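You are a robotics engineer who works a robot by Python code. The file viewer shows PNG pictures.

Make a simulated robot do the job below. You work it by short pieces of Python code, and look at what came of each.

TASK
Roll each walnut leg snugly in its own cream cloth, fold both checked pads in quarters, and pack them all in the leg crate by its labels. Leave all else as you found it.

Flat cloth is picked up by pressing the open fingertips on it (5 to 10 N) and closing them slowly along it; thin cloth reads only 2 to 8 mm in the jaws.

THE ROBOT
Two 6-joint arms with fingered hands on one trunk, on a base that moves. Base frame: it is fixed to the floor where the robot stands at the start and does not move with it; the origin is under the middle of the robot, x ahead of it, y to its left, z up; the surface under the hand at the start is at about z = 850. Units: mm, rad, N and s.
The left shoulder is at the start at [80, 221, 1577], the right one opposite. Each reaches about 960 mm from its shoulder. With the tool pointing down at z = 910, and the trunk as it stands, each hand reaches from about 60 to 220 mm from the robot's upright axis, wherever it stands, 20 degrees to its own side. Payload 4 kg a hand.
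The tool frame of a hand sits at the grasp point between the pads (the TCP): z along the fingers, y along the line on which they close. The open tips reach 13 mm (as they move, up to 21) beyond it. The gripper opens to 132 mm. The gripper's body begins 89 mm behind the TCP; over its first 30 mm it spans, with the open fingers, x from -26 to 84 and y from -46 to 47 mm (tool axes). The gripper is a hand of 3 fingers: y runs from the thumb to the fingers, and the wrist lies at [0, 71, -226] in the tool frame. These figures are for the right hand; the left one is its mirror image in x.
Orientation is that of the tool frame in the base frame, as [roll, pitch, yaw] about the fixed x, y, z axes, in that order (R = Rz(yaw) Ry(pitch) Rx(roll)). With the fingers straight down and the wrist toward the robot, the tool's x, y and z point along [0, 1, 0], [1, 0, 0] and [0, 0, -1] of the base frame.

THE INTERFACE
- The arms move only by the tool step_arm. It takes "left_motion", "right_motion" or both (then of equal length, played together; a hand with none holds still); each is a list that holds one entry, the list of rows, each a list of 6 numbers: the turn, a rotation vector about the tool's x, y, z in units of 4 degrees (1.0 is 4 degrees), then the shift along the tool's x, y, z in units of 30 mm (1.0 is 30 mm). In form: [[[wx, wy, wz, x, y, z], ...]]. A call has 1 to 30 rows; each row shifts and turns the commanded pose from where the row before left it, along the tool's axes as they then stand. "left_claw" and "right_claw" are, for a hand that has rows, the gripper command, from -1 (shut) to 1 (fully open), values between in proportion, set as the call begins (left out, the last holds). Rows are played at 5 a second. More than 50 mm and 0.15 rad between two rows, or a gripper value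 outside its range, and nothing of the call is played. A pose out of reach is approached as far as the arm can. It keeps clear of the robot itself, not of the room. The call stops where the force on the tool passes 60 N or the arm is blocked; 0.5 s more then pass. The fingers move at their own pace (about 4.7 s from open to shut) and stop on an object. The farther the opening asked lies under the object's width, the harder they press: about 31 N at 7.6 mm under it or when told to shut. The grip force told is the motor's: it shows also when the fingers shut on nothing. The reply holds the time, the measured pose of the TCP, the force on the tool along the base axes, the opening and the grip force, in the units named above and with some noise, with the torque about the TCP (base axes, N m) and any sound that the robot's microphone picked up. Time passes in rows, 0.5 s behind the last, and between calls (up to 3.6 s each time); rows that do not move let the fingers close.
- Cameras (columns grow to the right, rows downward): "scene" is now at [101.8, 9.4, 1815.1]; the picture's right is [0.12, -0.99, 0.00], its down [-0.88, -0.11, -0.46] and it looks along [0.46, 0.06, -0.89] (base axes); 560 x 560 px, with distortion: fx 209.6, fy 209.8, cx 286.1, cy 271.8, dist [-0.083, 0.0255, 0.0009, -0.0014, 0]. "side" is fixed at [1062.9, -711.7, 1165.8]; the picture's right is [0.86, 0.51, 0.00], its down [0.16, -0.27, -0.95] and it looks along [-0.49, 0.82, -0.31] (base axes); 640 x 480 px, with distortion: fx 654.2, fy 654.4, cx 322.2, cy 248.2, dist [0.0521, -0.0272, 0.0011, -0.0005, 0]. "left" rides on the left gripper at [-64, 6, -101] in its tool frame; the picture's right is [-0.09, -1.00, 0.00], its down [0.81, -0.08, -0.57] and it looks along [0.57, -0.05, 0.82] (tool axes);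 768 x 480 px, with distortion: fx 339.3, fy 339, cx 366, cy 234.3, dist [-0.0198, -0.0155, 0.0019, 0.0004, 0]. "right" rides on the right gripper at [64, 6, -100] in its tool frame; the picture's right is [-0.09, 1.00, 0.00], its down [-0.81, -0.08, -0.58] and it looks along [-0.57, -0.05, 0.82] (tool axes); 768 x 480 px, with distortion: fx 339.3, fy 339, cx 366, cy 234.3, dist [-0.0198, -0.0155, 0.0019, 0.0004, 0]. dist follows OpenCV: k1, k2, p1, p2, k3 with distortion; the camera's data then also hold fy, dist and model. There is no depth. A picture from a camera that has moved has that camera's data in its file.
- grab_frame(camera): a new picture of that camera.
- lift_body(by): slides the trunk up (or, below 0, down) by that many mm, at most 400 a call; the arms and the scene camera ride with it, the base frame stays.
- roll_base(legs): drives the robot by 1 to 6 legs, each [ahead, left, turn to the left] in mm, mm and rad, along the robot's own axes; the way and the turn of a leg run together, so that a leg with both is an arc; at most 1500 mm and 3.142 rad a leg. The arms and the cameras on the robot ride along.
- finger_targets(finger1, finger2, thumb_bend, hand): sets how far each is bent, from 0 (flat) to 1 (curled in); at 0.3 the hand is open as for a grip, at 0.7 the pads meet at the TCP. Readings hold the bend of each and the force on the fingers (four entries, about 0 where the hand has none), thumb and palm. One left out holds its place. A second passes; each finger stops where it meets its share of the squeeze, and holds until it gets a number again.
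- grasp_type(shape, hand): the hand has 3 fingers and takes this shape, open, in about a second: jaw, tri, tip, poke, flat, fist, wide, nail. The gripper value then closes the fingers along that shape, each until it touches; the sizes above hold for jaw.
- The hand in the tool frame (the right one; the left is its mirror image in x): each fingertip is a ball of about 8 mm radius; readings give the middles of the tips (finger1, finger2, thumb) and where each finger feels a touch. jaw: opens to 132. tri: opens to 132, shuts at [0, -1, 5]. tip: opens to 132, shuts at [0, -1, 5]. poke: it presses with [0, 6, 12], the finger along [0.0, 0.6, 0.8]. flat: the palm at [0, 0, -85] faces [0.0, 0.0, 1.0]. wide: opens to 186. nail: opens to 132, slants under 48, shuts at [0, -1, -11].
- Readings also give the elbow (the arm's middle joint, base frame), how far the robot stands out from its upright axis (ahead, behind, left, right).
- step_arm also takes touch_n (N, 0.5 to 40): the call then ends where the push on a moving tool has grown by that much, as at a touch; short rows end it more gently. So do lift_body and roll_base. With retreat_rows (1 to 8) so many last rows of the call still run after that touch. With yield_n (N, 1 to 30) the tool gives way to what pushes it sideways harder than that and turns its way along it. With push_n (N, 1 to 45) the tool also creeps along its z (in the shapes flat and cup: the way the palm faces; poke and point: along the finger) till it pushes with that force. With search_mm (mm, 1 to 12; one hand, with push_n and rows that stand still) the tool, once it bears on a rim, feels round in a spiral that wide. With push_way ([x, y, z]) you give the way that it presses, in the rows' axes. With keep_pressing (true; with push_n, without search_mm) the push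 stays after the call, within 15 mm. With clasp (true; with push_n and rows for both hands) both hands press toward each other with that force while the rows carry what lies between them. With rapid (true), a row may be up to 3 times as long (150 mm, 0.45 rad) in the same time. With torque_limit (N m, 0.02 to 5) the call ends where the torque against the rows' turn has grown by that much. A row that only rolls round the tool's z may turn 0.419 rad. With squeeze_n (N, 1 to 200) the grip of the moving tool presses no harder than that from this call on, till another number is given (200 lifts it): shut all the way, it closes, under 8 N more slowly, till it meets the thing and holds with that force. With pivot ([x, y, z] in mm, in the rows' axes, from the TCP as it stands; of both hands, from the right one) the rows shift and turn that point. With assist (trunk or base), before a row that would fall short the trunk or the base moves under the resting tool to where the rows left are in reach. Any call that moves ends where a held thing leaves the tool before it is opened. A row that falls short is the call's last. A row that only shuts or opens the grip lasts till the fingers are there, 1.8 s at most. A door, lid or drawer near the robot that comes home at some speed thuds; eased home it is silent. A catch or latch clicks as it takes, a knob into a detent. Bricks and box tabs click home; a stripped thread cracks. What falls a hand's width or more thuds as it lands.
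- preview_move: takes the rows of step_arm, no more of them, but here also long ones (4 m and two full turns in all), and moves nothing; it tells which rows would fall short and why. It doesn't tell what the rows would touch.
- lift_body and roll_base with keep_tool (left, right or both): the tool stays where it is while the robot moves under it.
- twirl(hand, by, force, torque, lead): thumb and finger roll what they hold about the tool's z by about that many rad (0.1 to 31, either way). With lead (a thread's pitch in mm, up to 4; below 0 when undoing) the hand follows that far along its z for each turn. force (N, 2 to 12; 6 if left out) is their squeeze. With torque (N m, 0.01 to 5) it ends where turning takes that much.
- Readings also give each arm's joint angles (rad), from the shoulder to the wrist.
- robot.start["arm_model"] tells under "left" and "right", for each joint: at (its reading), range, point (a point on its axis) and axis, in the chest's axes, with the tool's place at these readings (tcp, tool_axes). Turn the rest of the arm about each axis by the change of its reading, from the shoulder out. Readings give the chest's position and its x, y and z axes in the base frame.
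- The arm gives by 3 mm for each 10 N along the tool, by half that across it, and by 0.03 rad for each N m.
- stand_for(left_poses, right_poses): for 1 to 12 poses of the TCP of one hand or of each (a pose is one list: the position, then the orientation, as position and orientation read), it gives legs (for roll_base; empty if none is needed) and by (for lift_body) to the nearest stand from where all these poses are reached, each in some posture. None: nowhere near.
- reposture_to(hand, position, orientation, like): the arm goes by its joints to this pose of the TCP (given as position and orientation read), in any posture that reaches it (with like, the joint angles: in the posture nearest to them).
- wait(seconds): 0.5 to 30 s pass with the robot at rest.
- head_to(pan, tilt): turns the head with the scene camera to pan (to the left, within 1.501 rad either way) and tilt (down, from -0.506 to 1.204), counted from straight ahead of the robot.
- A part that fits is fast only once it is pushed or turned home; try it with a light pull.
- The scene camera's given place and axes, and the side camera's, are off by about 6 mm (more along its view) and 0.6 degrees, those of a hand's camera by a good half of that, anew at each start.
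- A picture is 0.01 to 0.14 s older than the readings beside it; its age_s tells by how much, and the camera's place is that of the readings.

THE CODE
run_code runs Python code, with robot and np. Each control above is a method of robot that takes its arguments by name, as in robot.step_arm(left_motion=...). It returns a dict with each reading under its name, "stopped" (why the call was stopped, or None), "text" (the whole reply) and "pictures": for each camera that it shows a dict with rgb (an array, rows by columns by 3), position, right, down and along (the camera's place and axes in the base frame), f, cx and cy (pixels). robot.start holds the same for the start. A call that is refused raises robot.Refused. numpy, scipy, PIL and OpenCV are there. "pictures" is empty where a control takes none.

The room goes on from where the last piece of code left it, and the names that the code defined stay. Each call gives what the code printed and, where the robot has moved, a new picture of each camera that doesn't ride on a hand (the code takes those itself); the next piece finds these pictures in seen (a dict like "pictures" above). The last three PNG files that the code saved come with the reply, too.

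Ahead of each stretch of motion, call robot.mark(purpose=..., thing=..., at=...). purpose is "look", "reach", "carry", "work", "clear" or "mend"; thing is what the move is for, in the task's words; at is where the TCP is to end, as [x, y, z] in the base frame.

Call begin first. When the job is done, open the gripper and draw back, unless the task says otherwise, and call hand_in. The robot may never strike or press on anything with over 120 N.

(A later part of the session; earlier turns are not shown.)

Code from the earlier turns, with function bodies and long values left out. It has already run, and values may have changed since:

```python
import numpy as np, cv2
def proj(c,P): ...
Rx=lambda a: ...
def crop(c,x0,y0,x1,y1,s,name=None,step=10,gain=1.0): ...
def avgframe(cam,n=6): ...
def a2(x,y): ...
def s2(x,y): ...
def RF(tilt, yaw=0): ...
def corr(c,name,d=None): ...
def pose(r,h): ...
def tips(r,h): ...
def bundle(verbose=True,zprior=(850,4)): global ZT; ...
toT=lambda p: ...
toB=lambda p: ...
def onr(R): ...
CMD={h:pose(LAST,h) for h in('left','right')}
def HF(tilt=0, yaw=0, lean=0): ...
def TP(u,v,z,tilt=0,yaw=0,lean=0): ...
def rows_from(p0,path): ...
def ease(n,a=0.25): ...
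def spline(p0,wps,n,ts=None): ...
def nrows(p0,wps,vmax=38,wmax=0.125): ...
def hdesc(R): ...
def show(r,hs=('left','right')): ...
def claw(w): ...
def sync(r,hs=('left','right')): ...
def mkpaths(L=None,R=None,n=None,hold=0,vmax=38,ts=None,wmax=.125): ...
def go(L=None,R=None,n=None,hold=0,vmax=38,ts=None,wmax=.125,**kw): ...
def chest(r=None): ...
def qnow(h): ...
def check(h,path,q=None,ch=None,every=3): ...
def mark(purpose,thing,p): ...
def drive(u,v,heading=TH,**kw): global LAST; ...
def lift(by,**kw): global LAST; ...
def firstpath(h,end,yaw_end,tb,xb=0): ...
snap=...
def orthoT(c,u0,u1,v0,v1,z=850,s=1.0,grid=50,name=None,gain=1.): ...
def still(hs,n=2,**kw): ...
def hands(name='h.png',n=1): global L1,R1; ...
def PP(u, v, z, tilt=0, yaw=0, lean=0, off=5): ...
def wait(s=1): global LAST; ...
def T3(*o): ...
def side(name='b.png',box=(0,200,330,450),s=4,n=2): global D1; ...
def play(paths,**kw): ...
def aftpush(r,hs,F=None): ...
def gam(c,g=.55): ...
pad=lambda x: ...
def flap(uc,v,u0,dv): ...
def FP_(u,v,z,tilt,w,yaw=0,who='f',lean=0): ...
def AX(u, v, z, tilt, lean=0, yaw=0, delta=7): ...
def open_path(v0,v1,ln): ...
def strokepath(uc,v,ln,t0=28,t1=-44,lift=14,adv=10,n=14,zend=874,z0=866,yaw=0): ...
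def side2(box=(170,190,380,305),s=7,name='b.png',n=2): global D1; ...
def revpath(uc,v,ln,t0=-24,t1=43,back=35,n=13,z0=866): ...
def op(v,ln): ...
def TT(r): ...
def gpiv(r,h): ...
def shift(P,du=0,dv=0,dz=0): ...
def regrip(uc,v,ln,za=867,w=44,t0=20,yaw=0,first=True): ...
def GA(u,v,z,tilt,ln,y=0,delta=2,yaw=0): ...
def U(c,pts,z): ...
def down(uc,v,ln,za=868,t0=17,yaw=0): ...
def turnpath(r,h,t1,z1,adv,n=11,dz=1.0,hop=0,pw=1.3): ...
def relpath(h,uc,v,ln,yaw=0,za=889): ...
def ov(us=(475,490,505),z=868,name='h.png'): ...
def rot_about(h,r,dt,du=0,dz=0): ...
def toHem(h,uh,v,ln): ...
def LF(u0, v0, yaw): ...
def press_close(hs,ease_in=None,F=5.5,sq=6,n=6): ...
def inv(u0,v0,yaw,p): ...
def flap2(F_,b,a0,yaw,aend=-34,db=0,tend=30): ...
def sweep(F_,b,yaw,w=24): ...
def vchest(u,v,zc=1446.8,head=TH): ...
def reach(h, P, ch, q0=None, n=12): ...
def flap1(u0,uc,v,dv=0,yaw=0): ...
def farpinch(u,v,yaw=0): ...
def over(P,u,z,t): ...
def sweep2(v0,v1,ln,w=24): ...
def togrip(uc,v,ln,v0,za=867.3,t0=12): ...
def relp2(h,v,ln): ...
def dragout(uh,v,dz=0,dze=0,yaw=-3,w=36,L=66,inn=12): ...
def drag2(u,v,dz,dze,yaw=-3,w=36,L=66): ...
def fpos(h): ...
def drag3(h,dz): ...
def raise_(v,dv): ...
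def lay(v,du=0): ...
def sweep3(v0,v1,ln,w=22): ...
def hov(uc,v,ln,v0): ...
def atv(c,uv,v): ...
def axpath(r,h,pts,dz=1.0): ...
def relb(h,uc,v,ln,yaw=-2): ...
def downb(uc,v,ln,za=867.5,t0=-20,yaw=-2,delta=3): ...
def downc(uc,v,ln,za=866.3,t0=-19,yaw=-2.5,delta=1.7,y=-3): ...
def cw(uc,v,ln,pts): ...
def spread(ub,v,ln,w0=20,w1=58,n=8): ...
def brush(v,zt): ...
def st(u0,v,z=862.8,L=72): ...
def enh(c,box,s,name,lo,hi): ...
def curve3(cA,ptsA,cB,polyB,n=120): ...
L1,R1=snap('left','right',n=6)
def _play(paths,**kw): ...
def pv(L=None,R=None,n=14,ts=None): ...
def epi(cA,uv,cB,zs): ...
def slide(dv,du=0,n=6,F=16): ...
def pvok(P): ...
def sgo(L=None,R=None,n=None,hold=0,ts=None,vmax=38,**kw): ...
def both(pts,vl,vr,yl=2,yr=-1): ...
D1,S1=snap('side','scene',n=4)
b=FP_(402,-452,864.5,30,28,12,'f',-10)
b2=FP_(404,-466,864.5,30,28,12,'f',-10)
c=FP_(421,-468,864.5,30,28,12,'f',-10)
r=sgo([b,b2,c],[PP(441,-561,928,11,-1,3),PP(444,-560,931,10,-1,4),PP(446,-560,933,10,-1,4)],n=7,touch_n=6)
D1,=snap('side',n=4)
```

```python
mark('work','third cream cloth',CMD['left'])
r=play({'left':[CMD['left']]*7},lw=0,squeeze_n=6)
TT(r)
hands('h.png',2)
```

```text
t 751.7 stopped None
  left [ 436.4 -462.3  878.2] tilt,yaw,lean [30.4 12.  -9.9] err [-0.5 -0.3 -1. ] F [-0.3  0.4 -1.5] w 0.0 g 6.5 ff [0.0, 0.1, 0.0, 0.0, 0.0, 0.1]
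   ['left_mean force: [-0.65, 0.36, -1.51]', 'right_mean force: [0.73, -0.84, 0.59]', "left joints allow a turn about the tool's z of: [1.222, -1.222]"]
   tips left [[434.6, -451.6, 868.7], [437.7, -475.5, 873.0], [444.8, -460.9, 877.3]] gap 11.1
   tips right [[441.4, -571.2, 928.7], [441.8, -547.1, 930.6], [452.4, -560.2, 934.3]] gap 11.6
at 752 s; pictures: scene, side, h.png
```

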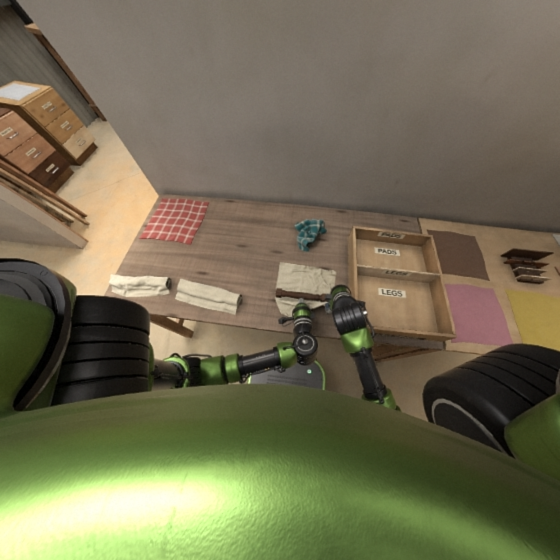

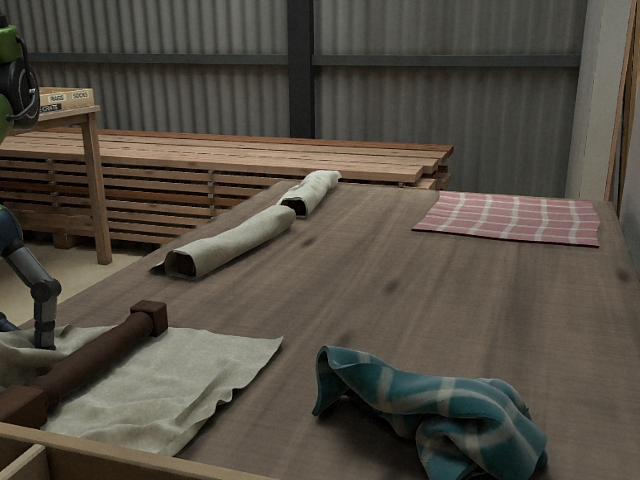

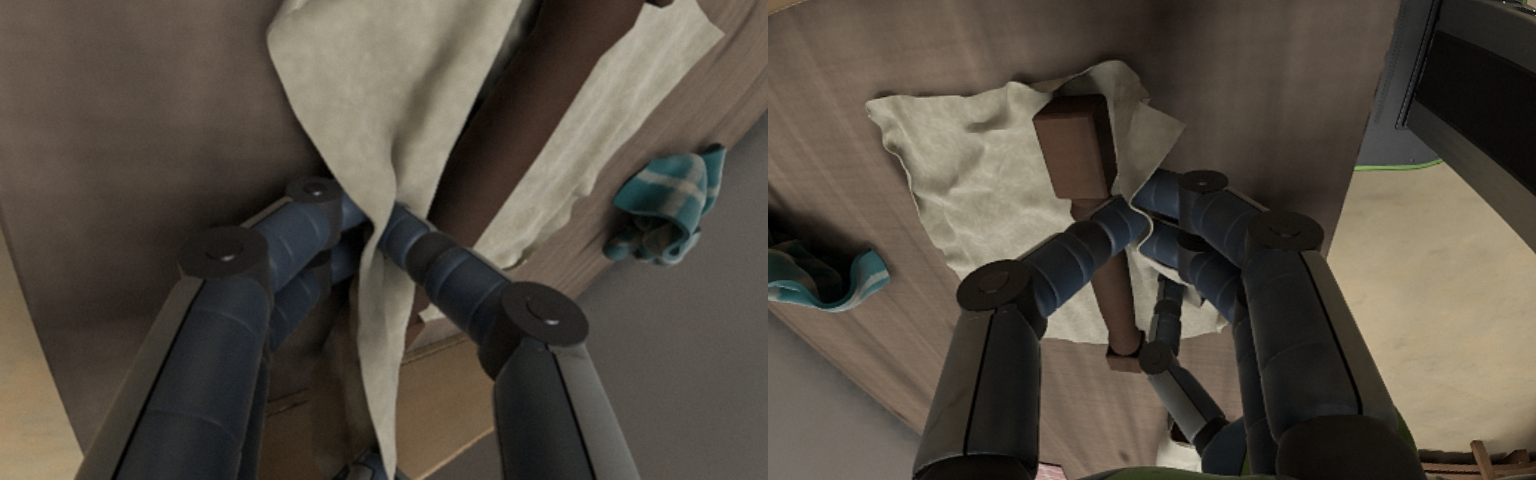

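```python
Lp=[PP(439,-445,895,24,7,-8),PP(440,-415,912,17,3,-3),PP(441,-382,919,12,1,0)]
Rp=[PP(445,-557,930,10,-1,3),PP(443,-554,925,11,-1,2),PP(441,-552,922,12,-1,0)]
mark('work','third cream cloth',Lp[-1])
r=go(PP(440,-458,880,29,11,-10),None,n=2,squeeze_n=2.4)
r=sgo(Lp,Rp,n=12,hold=1,touch_n=10)
TT(r)
hands('h.png',2)
```

```text
t 752.7 stopped None
  left [ 437.4 -458.3  883.3] tilt,yaw,lean [ 29.3  11.1 -10.3] err [-0.1 -0.6 -1. ] F [-0.4  0.4 -1.7] w 0.0 g 2.6 ff [0.0, 0.1, 0.0, 0.0, 0.1, 0.1]
   ["left joints allow a turn about the tool's z of: [1.047, -1.222]"]
t 756.0 stopped stopped in row 9 (left hand): the force on the tool changed by as much as was asked; the commanded pose now lies on the row's line, as far along as the tool got
  left [ 439.  -419.9  916.2] tilt,yaw,lean [17.1  2.9 -3.3] err [ -1.  -37.9  -7.7] F [ 0.1 -3.9 -0.7] w 0.0 g 2.2 ff [0.1, 0.0, 0.0, 0.0, 0.0, 0.0]
  right [ 441.6 -550.5  926. ] tilt,yaw,lean [11.4 -0.9  1.2] err [ 1.6  1.5 -0.9] F [-0.1  4.   1.9] w 0.0 g 14.2 ff [0.0, 0.0, 0.0, 0.0, 0.0, 0.0]
   ["left joints allow a turn about the tool's z of: [0.698, -0.873]", "right joints allow a turn about the tool's z of: [1.396, -0.175]"]
   tips left [[435.2, -408.5, 907.1], [436.1, -432.3, 908.0], [448.6, -418.8, 912.7]] gap 14.0
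   tips right [[436.5, -562.9, 919.3], [437.7, -538.7, 919.6], [447.5, -550.4, 923.7]] gap 11.0
at 756 s; pictures: scene, side, h.png
```

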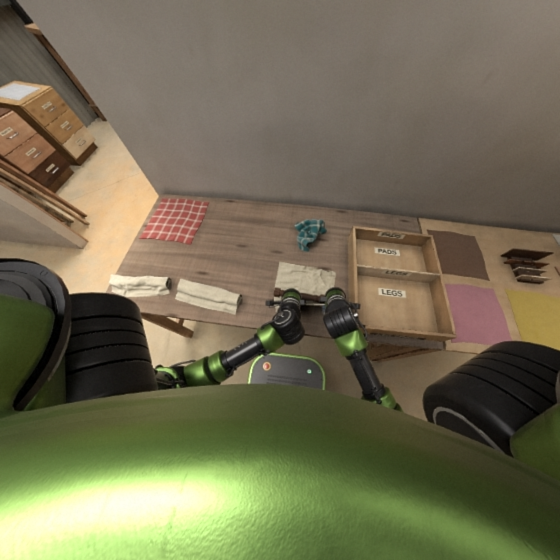

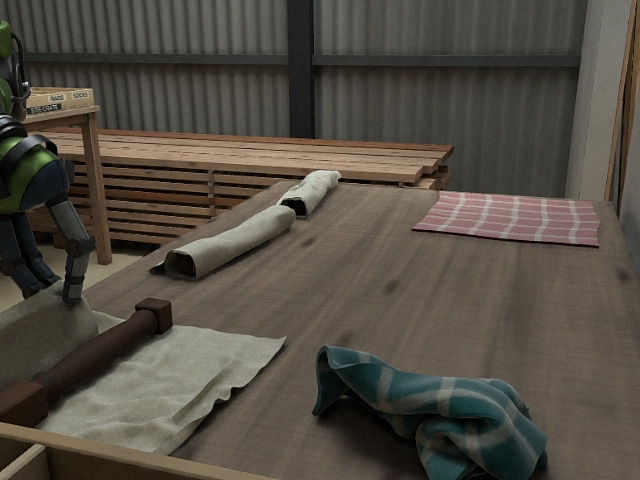

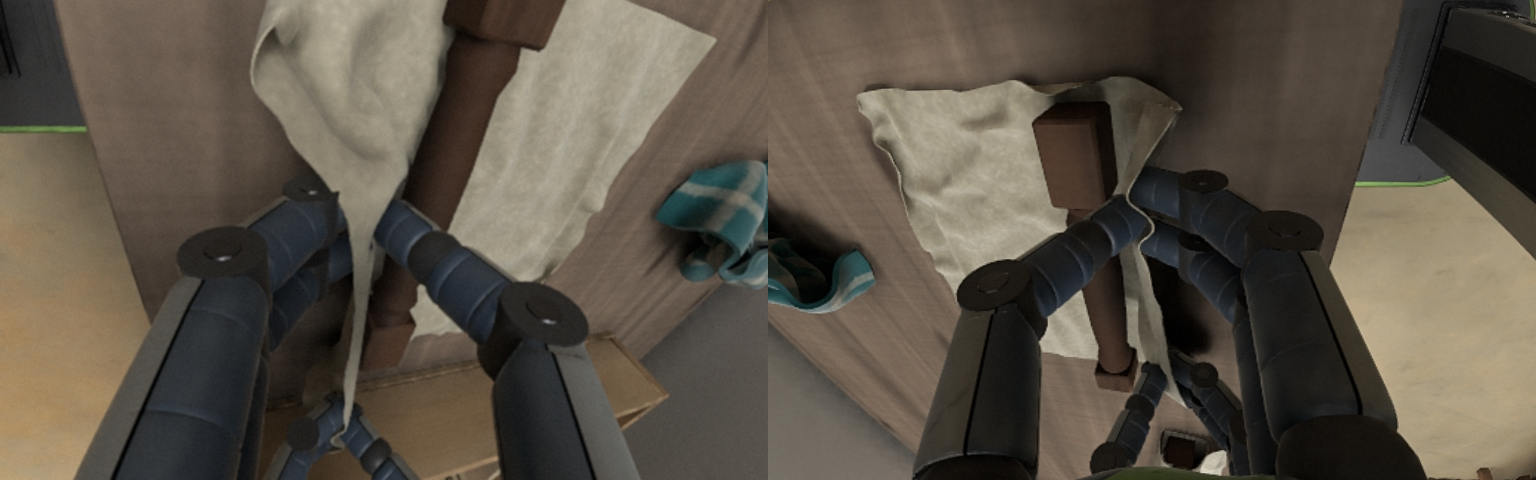

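```python
sync(r)
crop(gam(L1,0.7),230,0,450,300,4,'a.png')
D1,=snap('side',n=3)
crop(gam(D1,0.7),0,250,180,380,6.5,'b.png')
```

```text
at 756 s; pictures: a.png, b.png
```

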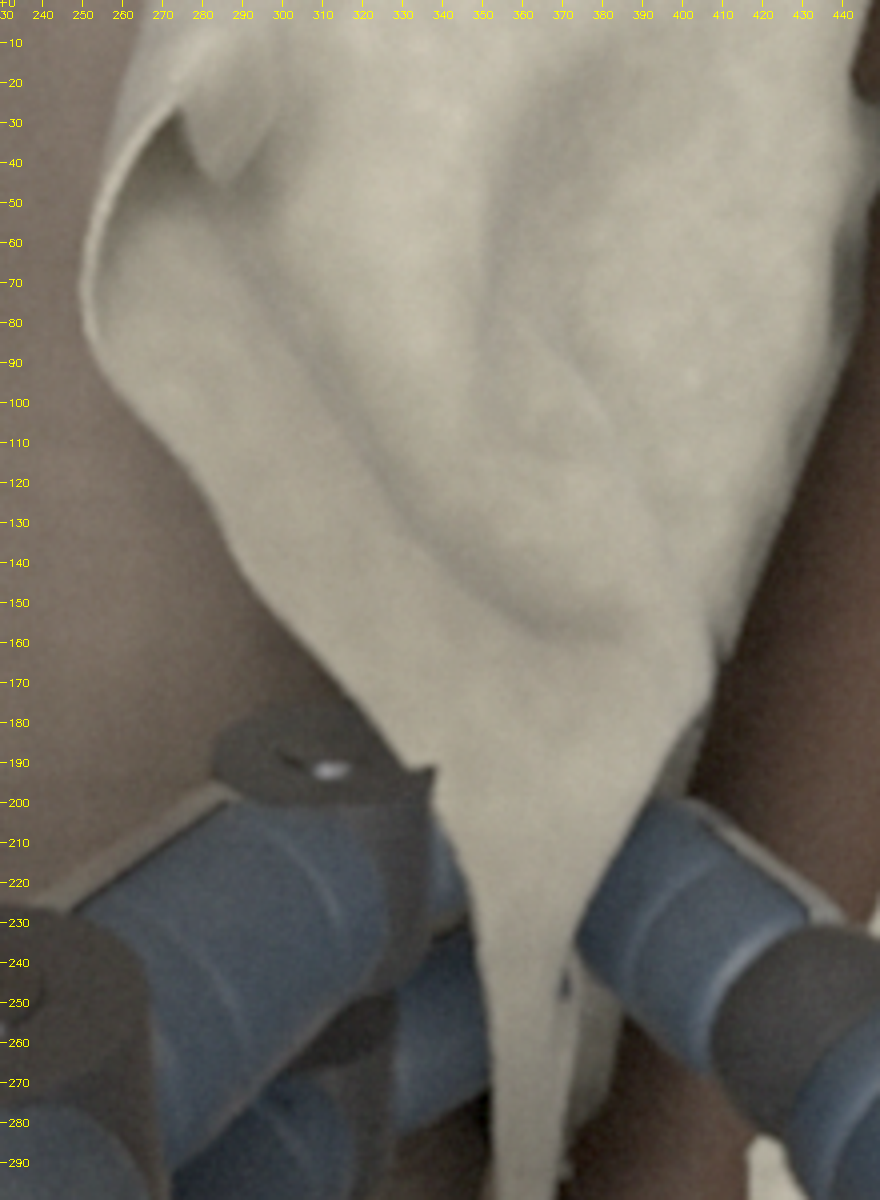

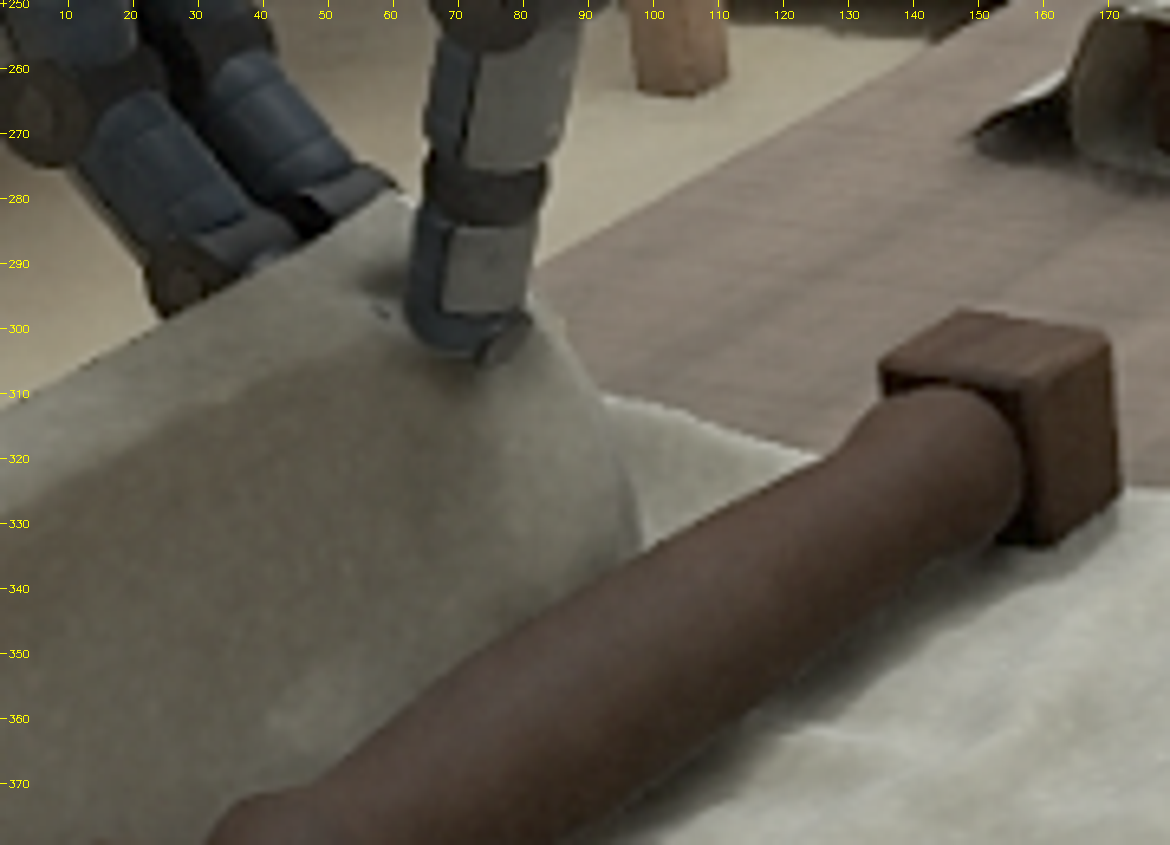

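```python
Lp=[PP(442,-402,912,12,2,-2),PP(443,-383,912,8,1,0)]
Rp=[PP(442,-553,922,10,-1,1),PP(442,-555,922,9,-1,0)]
mark('work','third cream cloth',Lp[-1])
r=sgo(Lp,Rp,n=9,hold=1,touch_n=12)
TT(r)
hands('h.png',2)
```

```text
t 758.3 stopped None
  left [ 442.4 -384.5  917.1] tilt,yaw,lean [ 7.6  0.9 -0.1] err [ 0.1 -1.5  0.1] F [  0.4 -10.3  -0.2] w 0.0 g 2.1 ff [0.0, 0.1, 0.1, 0.0, 0.1, 0.1]
  right [ 440.8 -554.2  926.6] tilt,yaw,lean [ 9.5 -0.9  0.1] err [-0.4  0.8 -0.3] F [-0.2  8.3  0.6] w 0.0 g 13.7 ff [0.1, 0.0, 0.1, 0.0, 0.0, 0.1]
   ["left joints allow a turn about the tool's z of: [0.524, -1.222]", "right joints allow a turn about the tool's z of: [1.396, -0.175]"]
   tips left [[439.1, -371.8, 909.7], [437.7, -396.4, 908.9], [450.6, -384.5, 912.5]] gap 12.6
   tips right [[436.4, -565.8, 920.8], [436.7, -542.5, 920.1], [446.6, -554.2, 924.1]] gap 10.6
at 758 s; pictures: scene, side, h.png
```

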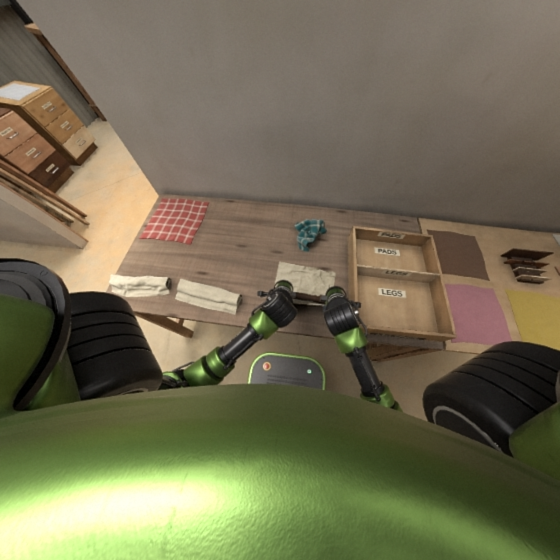

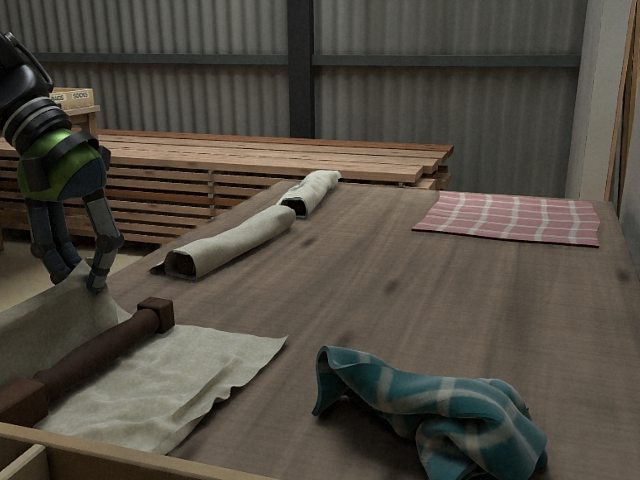

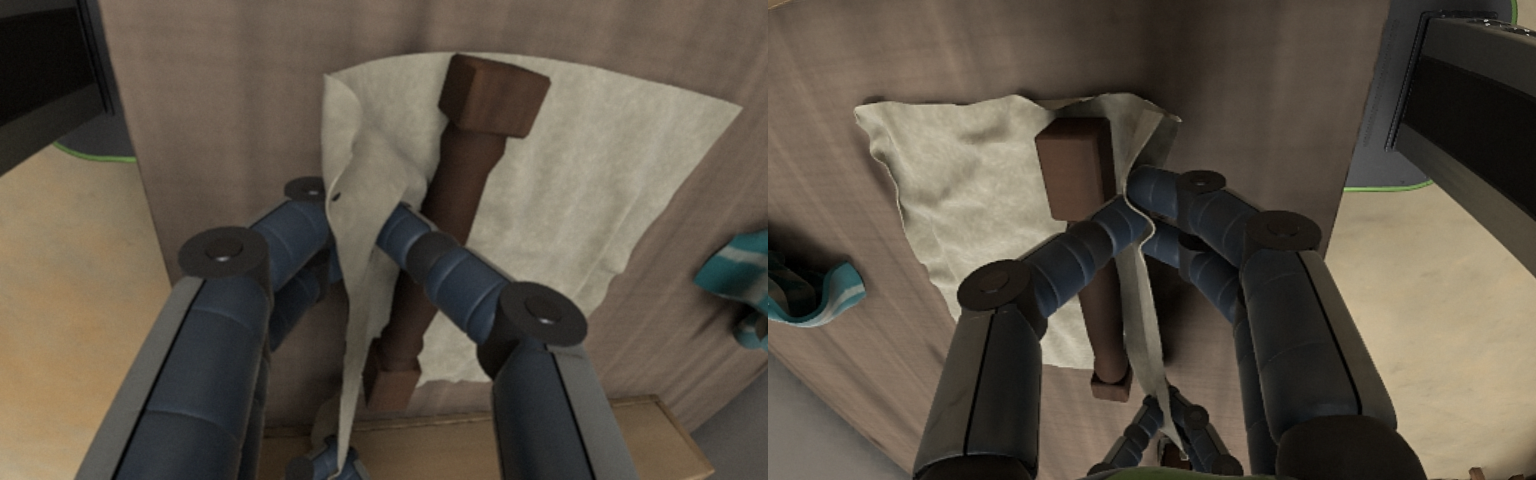

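```python
crop(gam(L1,0.7),300,30,580,250,4,'a.png')
crop(gam(R1,0.7),240,80,440,240,5,'b.png')
print('L',U(L1,[(472,68),(551,80),(527,136),(457,126)],883), 'Lfar end',U(L1,[(366,411),(406,411)],883))
print('R',U(R1,[(1034-768,135),(1072-768,127),(1055-768,219),(1088-768,220)],883),'R far end',U(R1,[(1094-768,400),(1128-768,401)],883))
```

```text
L [[478.9, -334.7, 883.0], [512.2, -335.5, 883.0], [511.0, -357.9, 883.0], [479.0, -356.2, 883.0]] Lfar end [[467.0, -572.5, 883.0], [499.2, -577.3, 883.0]]
R [[497.0, -574.3, 883.0], [476.9, -577.0, 883.0], [498.6, -525.9, 883.0], [479.2, -525.2, 883.0]] R far end [[511.8, -331.4, 883.0], [479.8, -336.3, 883.0]]
at 758 s; pictures: a.png, b.png
```

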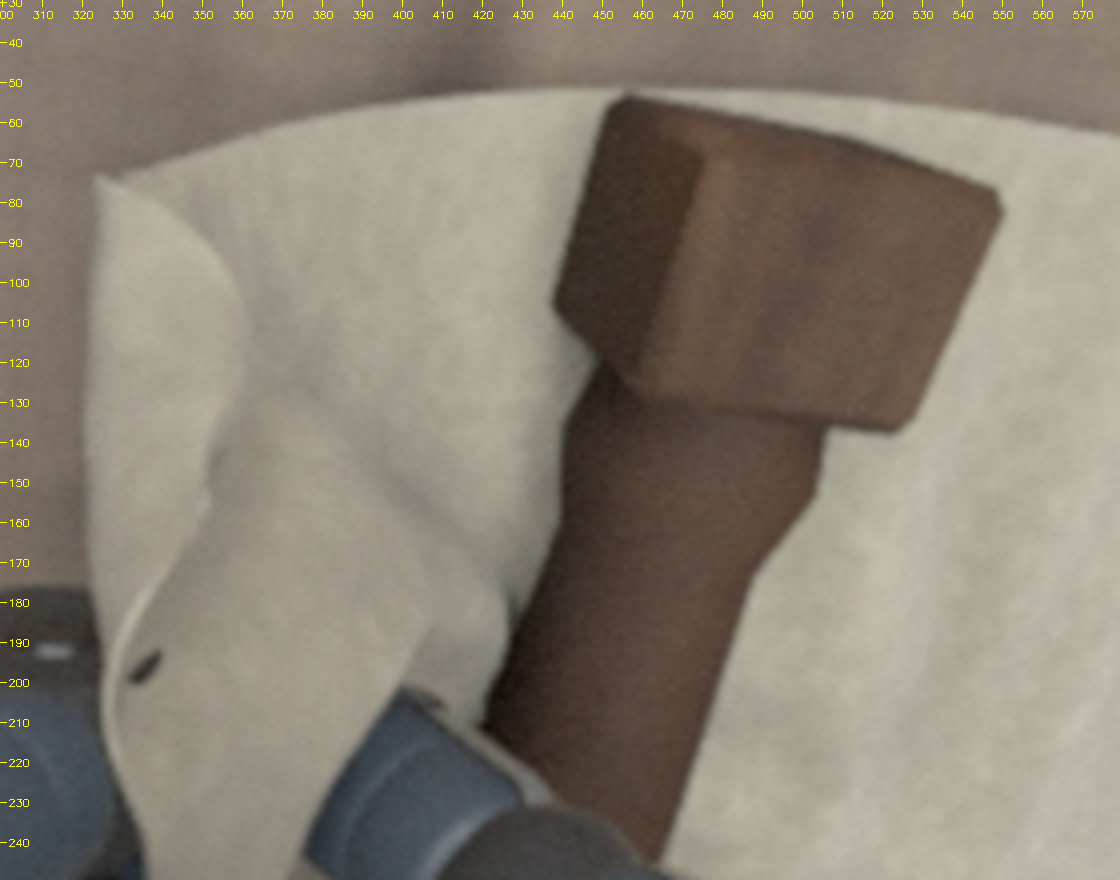

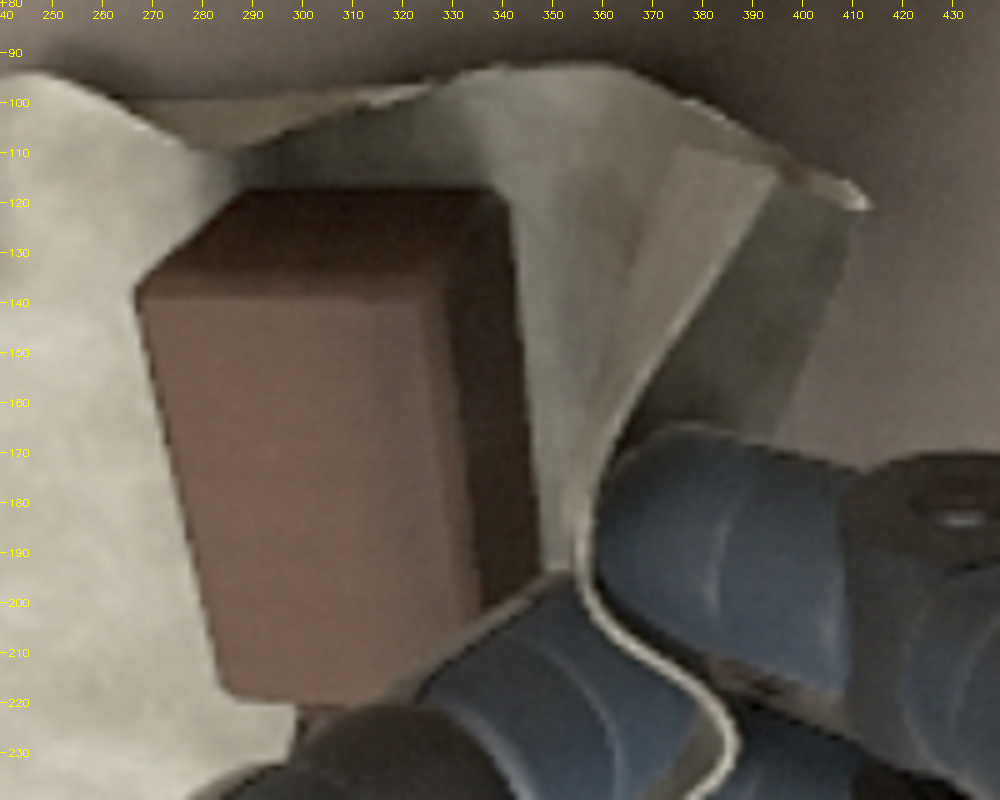

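```python
Lp=[PP(460,-384,920,0,0),PP(484,-381,921,-14,-1),PP(503,-379,911,-29,-1),PP(513,-378,897,-41,-1)]
Rp=[PP(460,-549,935,0,-1),PP(487,-546,937,-14,-2),PP(510,-544,920,-29,-2),PP(522,-543,896,-41,-2)]
mark('work','third cream cloth',Lp[-1])
r=sgo(Lp,Rp,n=14,hold=1,squeeze_n=6)
TT(r)
hands('h.png',2)
D1,=snap('side',n=3)
crop(gam(D1,0.7),0,250,300,470,4,'b.png')
```

```text
t 761.7 stopped None
  left [ 516.3 -377.2  898.9] tilt,yaw,lean [-41.3  -1.4   0.2] err [-0.   0.8 -1.9] F [ 1.8 -7.1  1.6] w 0.0 g 5.7 ff [0.0, 0.0, 0.1, 0.1, 0.0, 0.0]
  right [ 524.8 -543.6  900.1] tilt,yaw,lean [-40.8  -2.4  -0.2] err [-0.5 -0.5  0.3] F [-0.2  4.9  1.4] w 0.0 g 5.7 ff [0.0, 0.0, 0.1, 0.0, 0.1, 0.0]
   ["left joints allow a turn about the tool's z of: [0.175, -0.873]", "right joints allow a turn about the tool's z of: [0.873, 0.0]"]
   tips left [[509.2, -364.5, 896.1], [508.4, -389.0, 898.3], [518.6, -376.9, 891.3]] gap 11.2
   tips right [[517.1, -555.0, 899.8], [517.5, -531.7, 899.2], [526.6, -543.7, 893.6]] gap 10.8
at 762 s; pictures: scene, side, h.png, b.png
```

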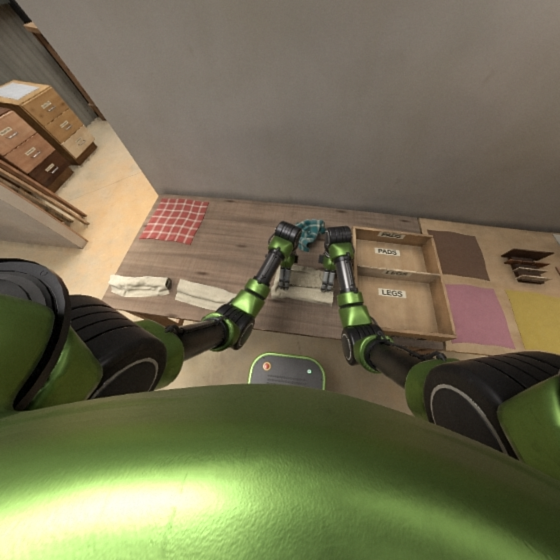

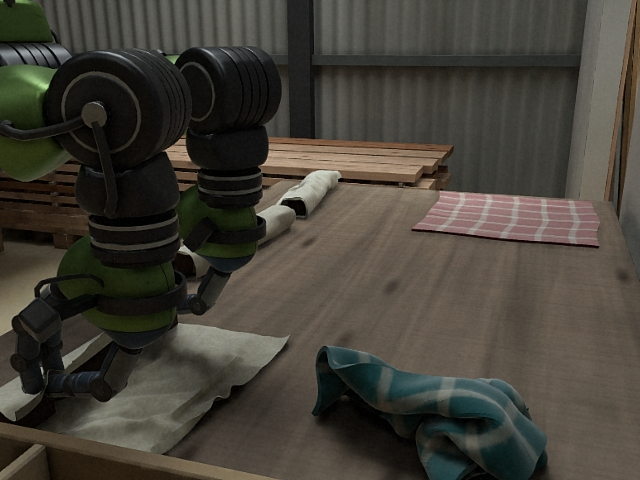

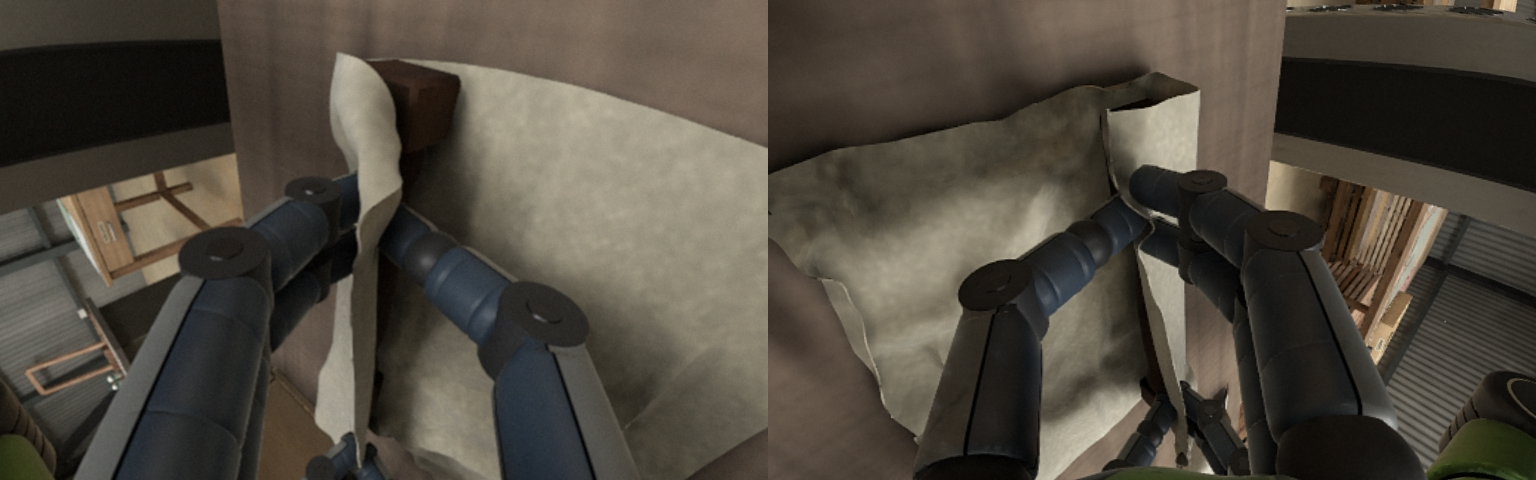

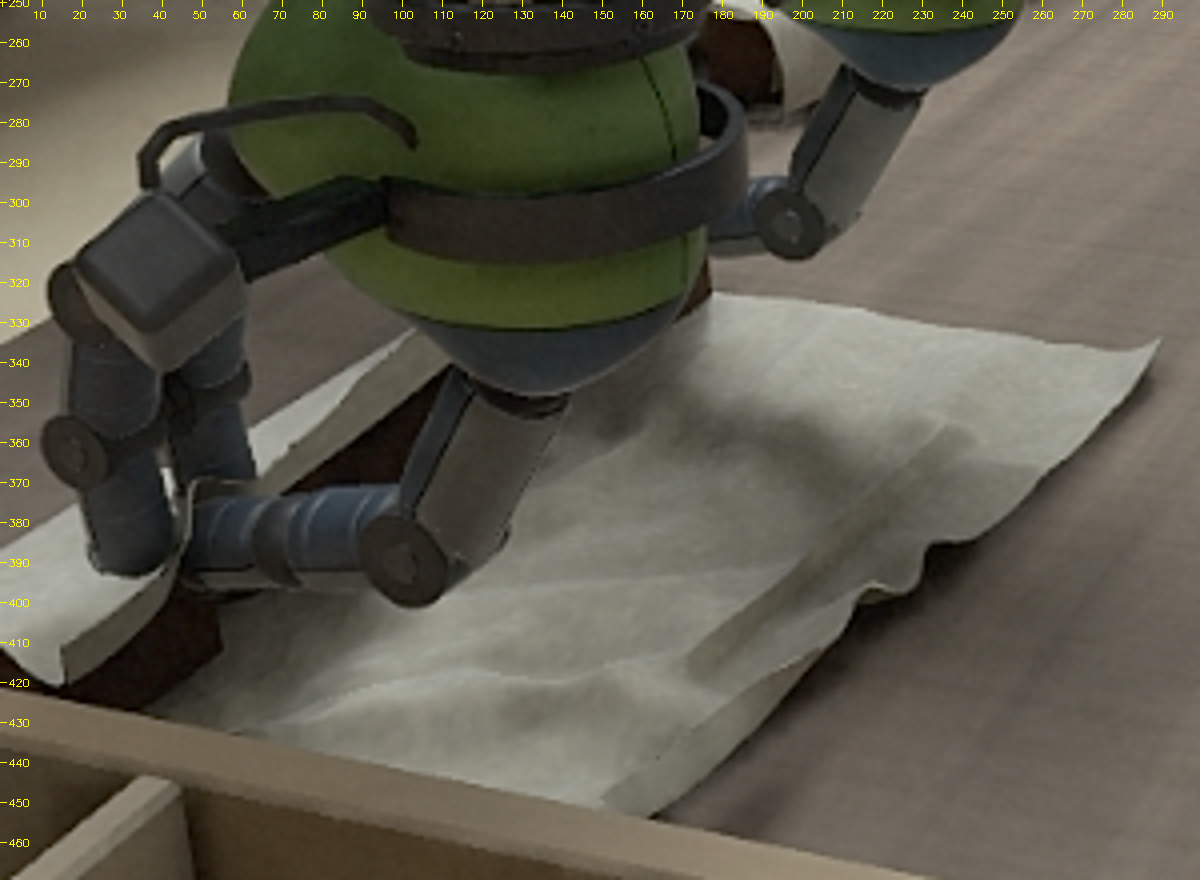

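```python
crop(gam(L1,0.65),300,30,500,250,4.5,'a.png')
crop(gam(R1,0.65),290,50,470,250,5,'b.png')
S1,=snap('scene',n=4)
orthoT(S1,400,670,-640,-300,880,3,20,'c.png')
print('far bottom edge',U(L1,[(461,77),(446,140)],852),'far top',U(L1,[(417,88),(408,150)],882))
print('R near fold',U(R1,[(1198-768,90),(1197-768,160)],890),U(R1,[(1153-768,73)],855))
```

```text
far bottom edge [[514.8, -331.2, 852.0], [514.2, -355.0, 852.0]] far top [[515.6, -332.5, 882.0], [515.9, -352.3, 882.0]]
R near fold [[477.4, -577.6, 890.0], [479.0, -547.3, 890.0]] [[469.2, -580.1, 855.0]]
at 762 s; pictures: a.png, b.png, c.png
```

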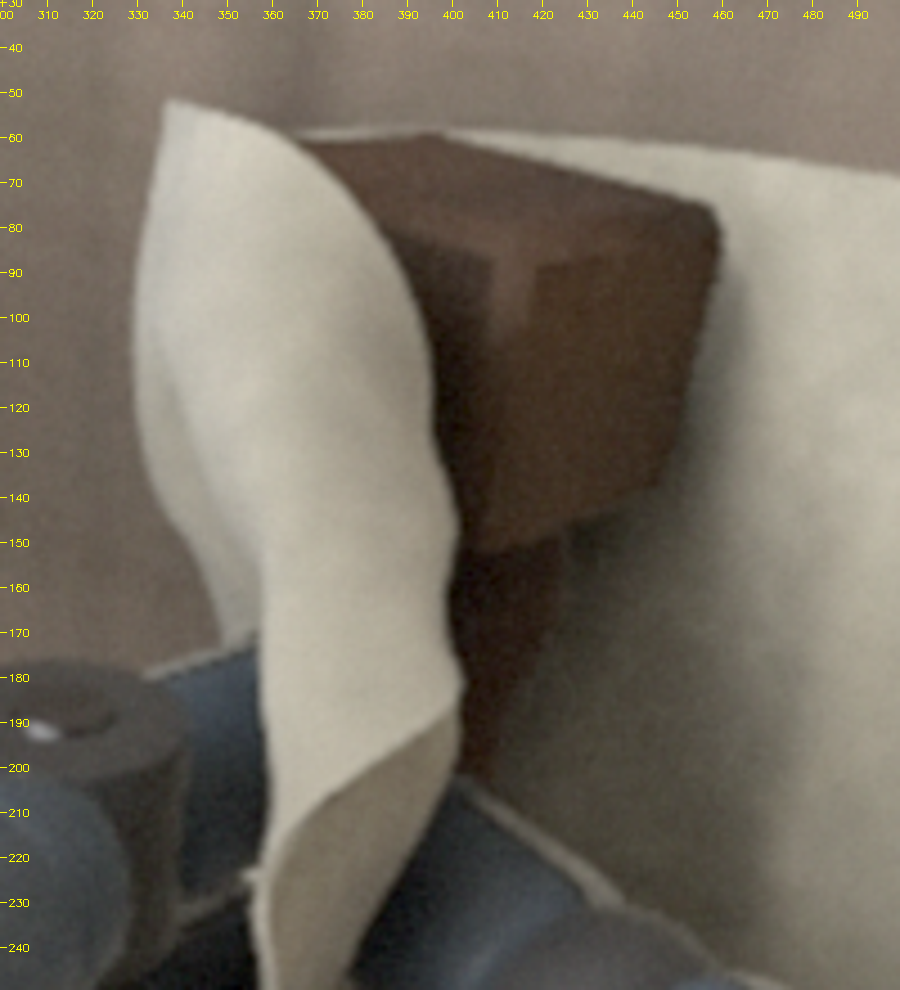

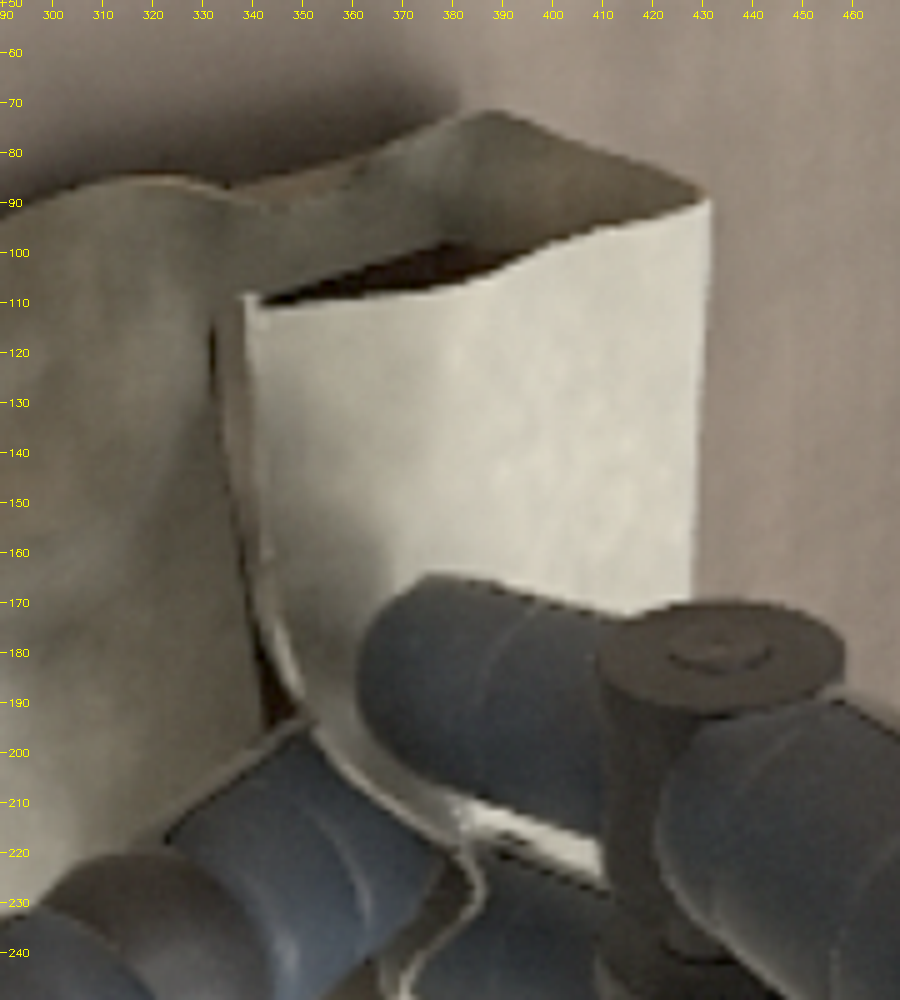

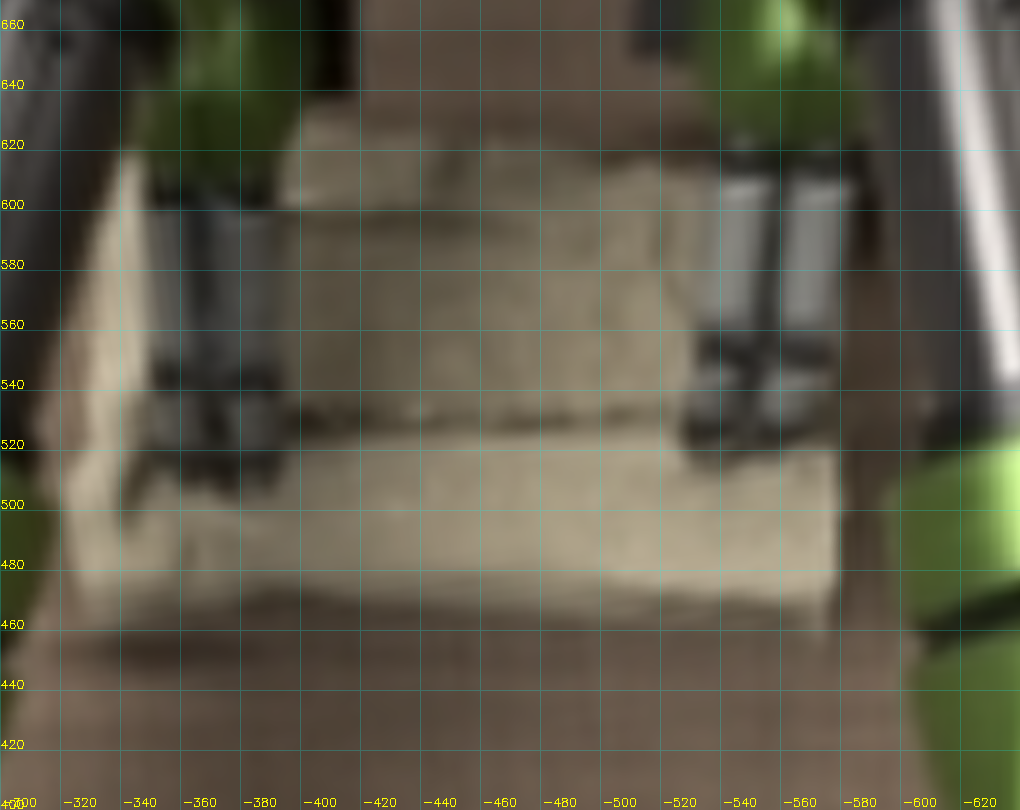

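```python
mark('work','third cream cloth',PP(522,-379,894,-41,-1))
r=go(PP(522,-380,895,-41,-1),PP(525,-542,894,-41,-2),n=3)
Lp=[PP(524,-380,895,-41,-1),PP(540,-380,893,-40,-1),PP(562,-380,892,-38,0)]
Rp=[PP(526,-542,894,-41,-2),PP(538,-542,893,-40,-2),PP(556,-542,892,-38,-2)]
mark('clear','third cream cloth',Lp[-1])
P={'left':[CMD['left']]*2+spline(CMD['left'],Lp,9),'right':[CMD['right']]*2+spline(CMD['right'],Rp,9)}
print(pvok(P))
r=play(P,lw=12,rw=12)
TT(r)
hands('h.png',2)
D1,=snap('side',n=3)
crop(gam(D1,0.7),0,250,300,470,4,'b.png')
```

```text
t 762.8 stopped None
  left [ 524.9 -378.9  897. ] tilt,yaw,lean [-41.3  -1.3   0.3] err [-0.4  1.2 -1.8] F [ 1.4 -5.3  1. ] w 0.0 g 5.7 ff [0.0, 0.0, 0.0, 0.0, 0.1, 0.1]
  right [ 528.4 -543.8  898.1] tilt,yaw,lean [-40.7  -2.5  -0.2] err [ 0.1 -1.7  0.3] F [0.  3.4 0.7] w 0.0 g 5.8 ff [0.0, 0.1, 0.0, 0.1, 0.1, 0.0]
   ["left joints allow a turn about the tool's z of: [0.175, -0.873]", "right joints allow a turn about the tool's z of: [0.873, 0.0]"]
True
t 766.8 stopped None
  left [ 564.2 -378.9  895.1] tilt,yaw,lean [-38.8  -0.4   0.6] err [-0.9  1.1 -0.8] F [ 1.4 -0.8  1.9] w 12.2 g 0.1 ff [0.0, 0.1, 0.1, 0.0, 0.0, 0.0]
  right [ 558.6 -544.8  897.2] tilt,yaw,lean [-37.6  -2.1  -0.5] err [-0.4 -2.7  1.3] F [-0.1 -0.4  0.3] w 12.5 g 0.1 ff [0.1, 0.1, 0.0, 0.0, 0.0, 0.1]
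   ["left joints allow a turn about the tool's z of: [0.175, -1.047]", "right joints allow a turn about the tool's z of: [1.047, 0.0]"]
   tips left [[550.6, -366.5, 900.8], [550.2, -391.5, 900.3], [574.1, -378.8, 882.8]] gap 29.5
   tips right [[544.5, -556.2, 902.1], [544.7, -531.8, 901.4], [567.9, -545.3, 884.5]] gap 29.0
at 767 s; pictures: scene, side, h.png, b.png
```

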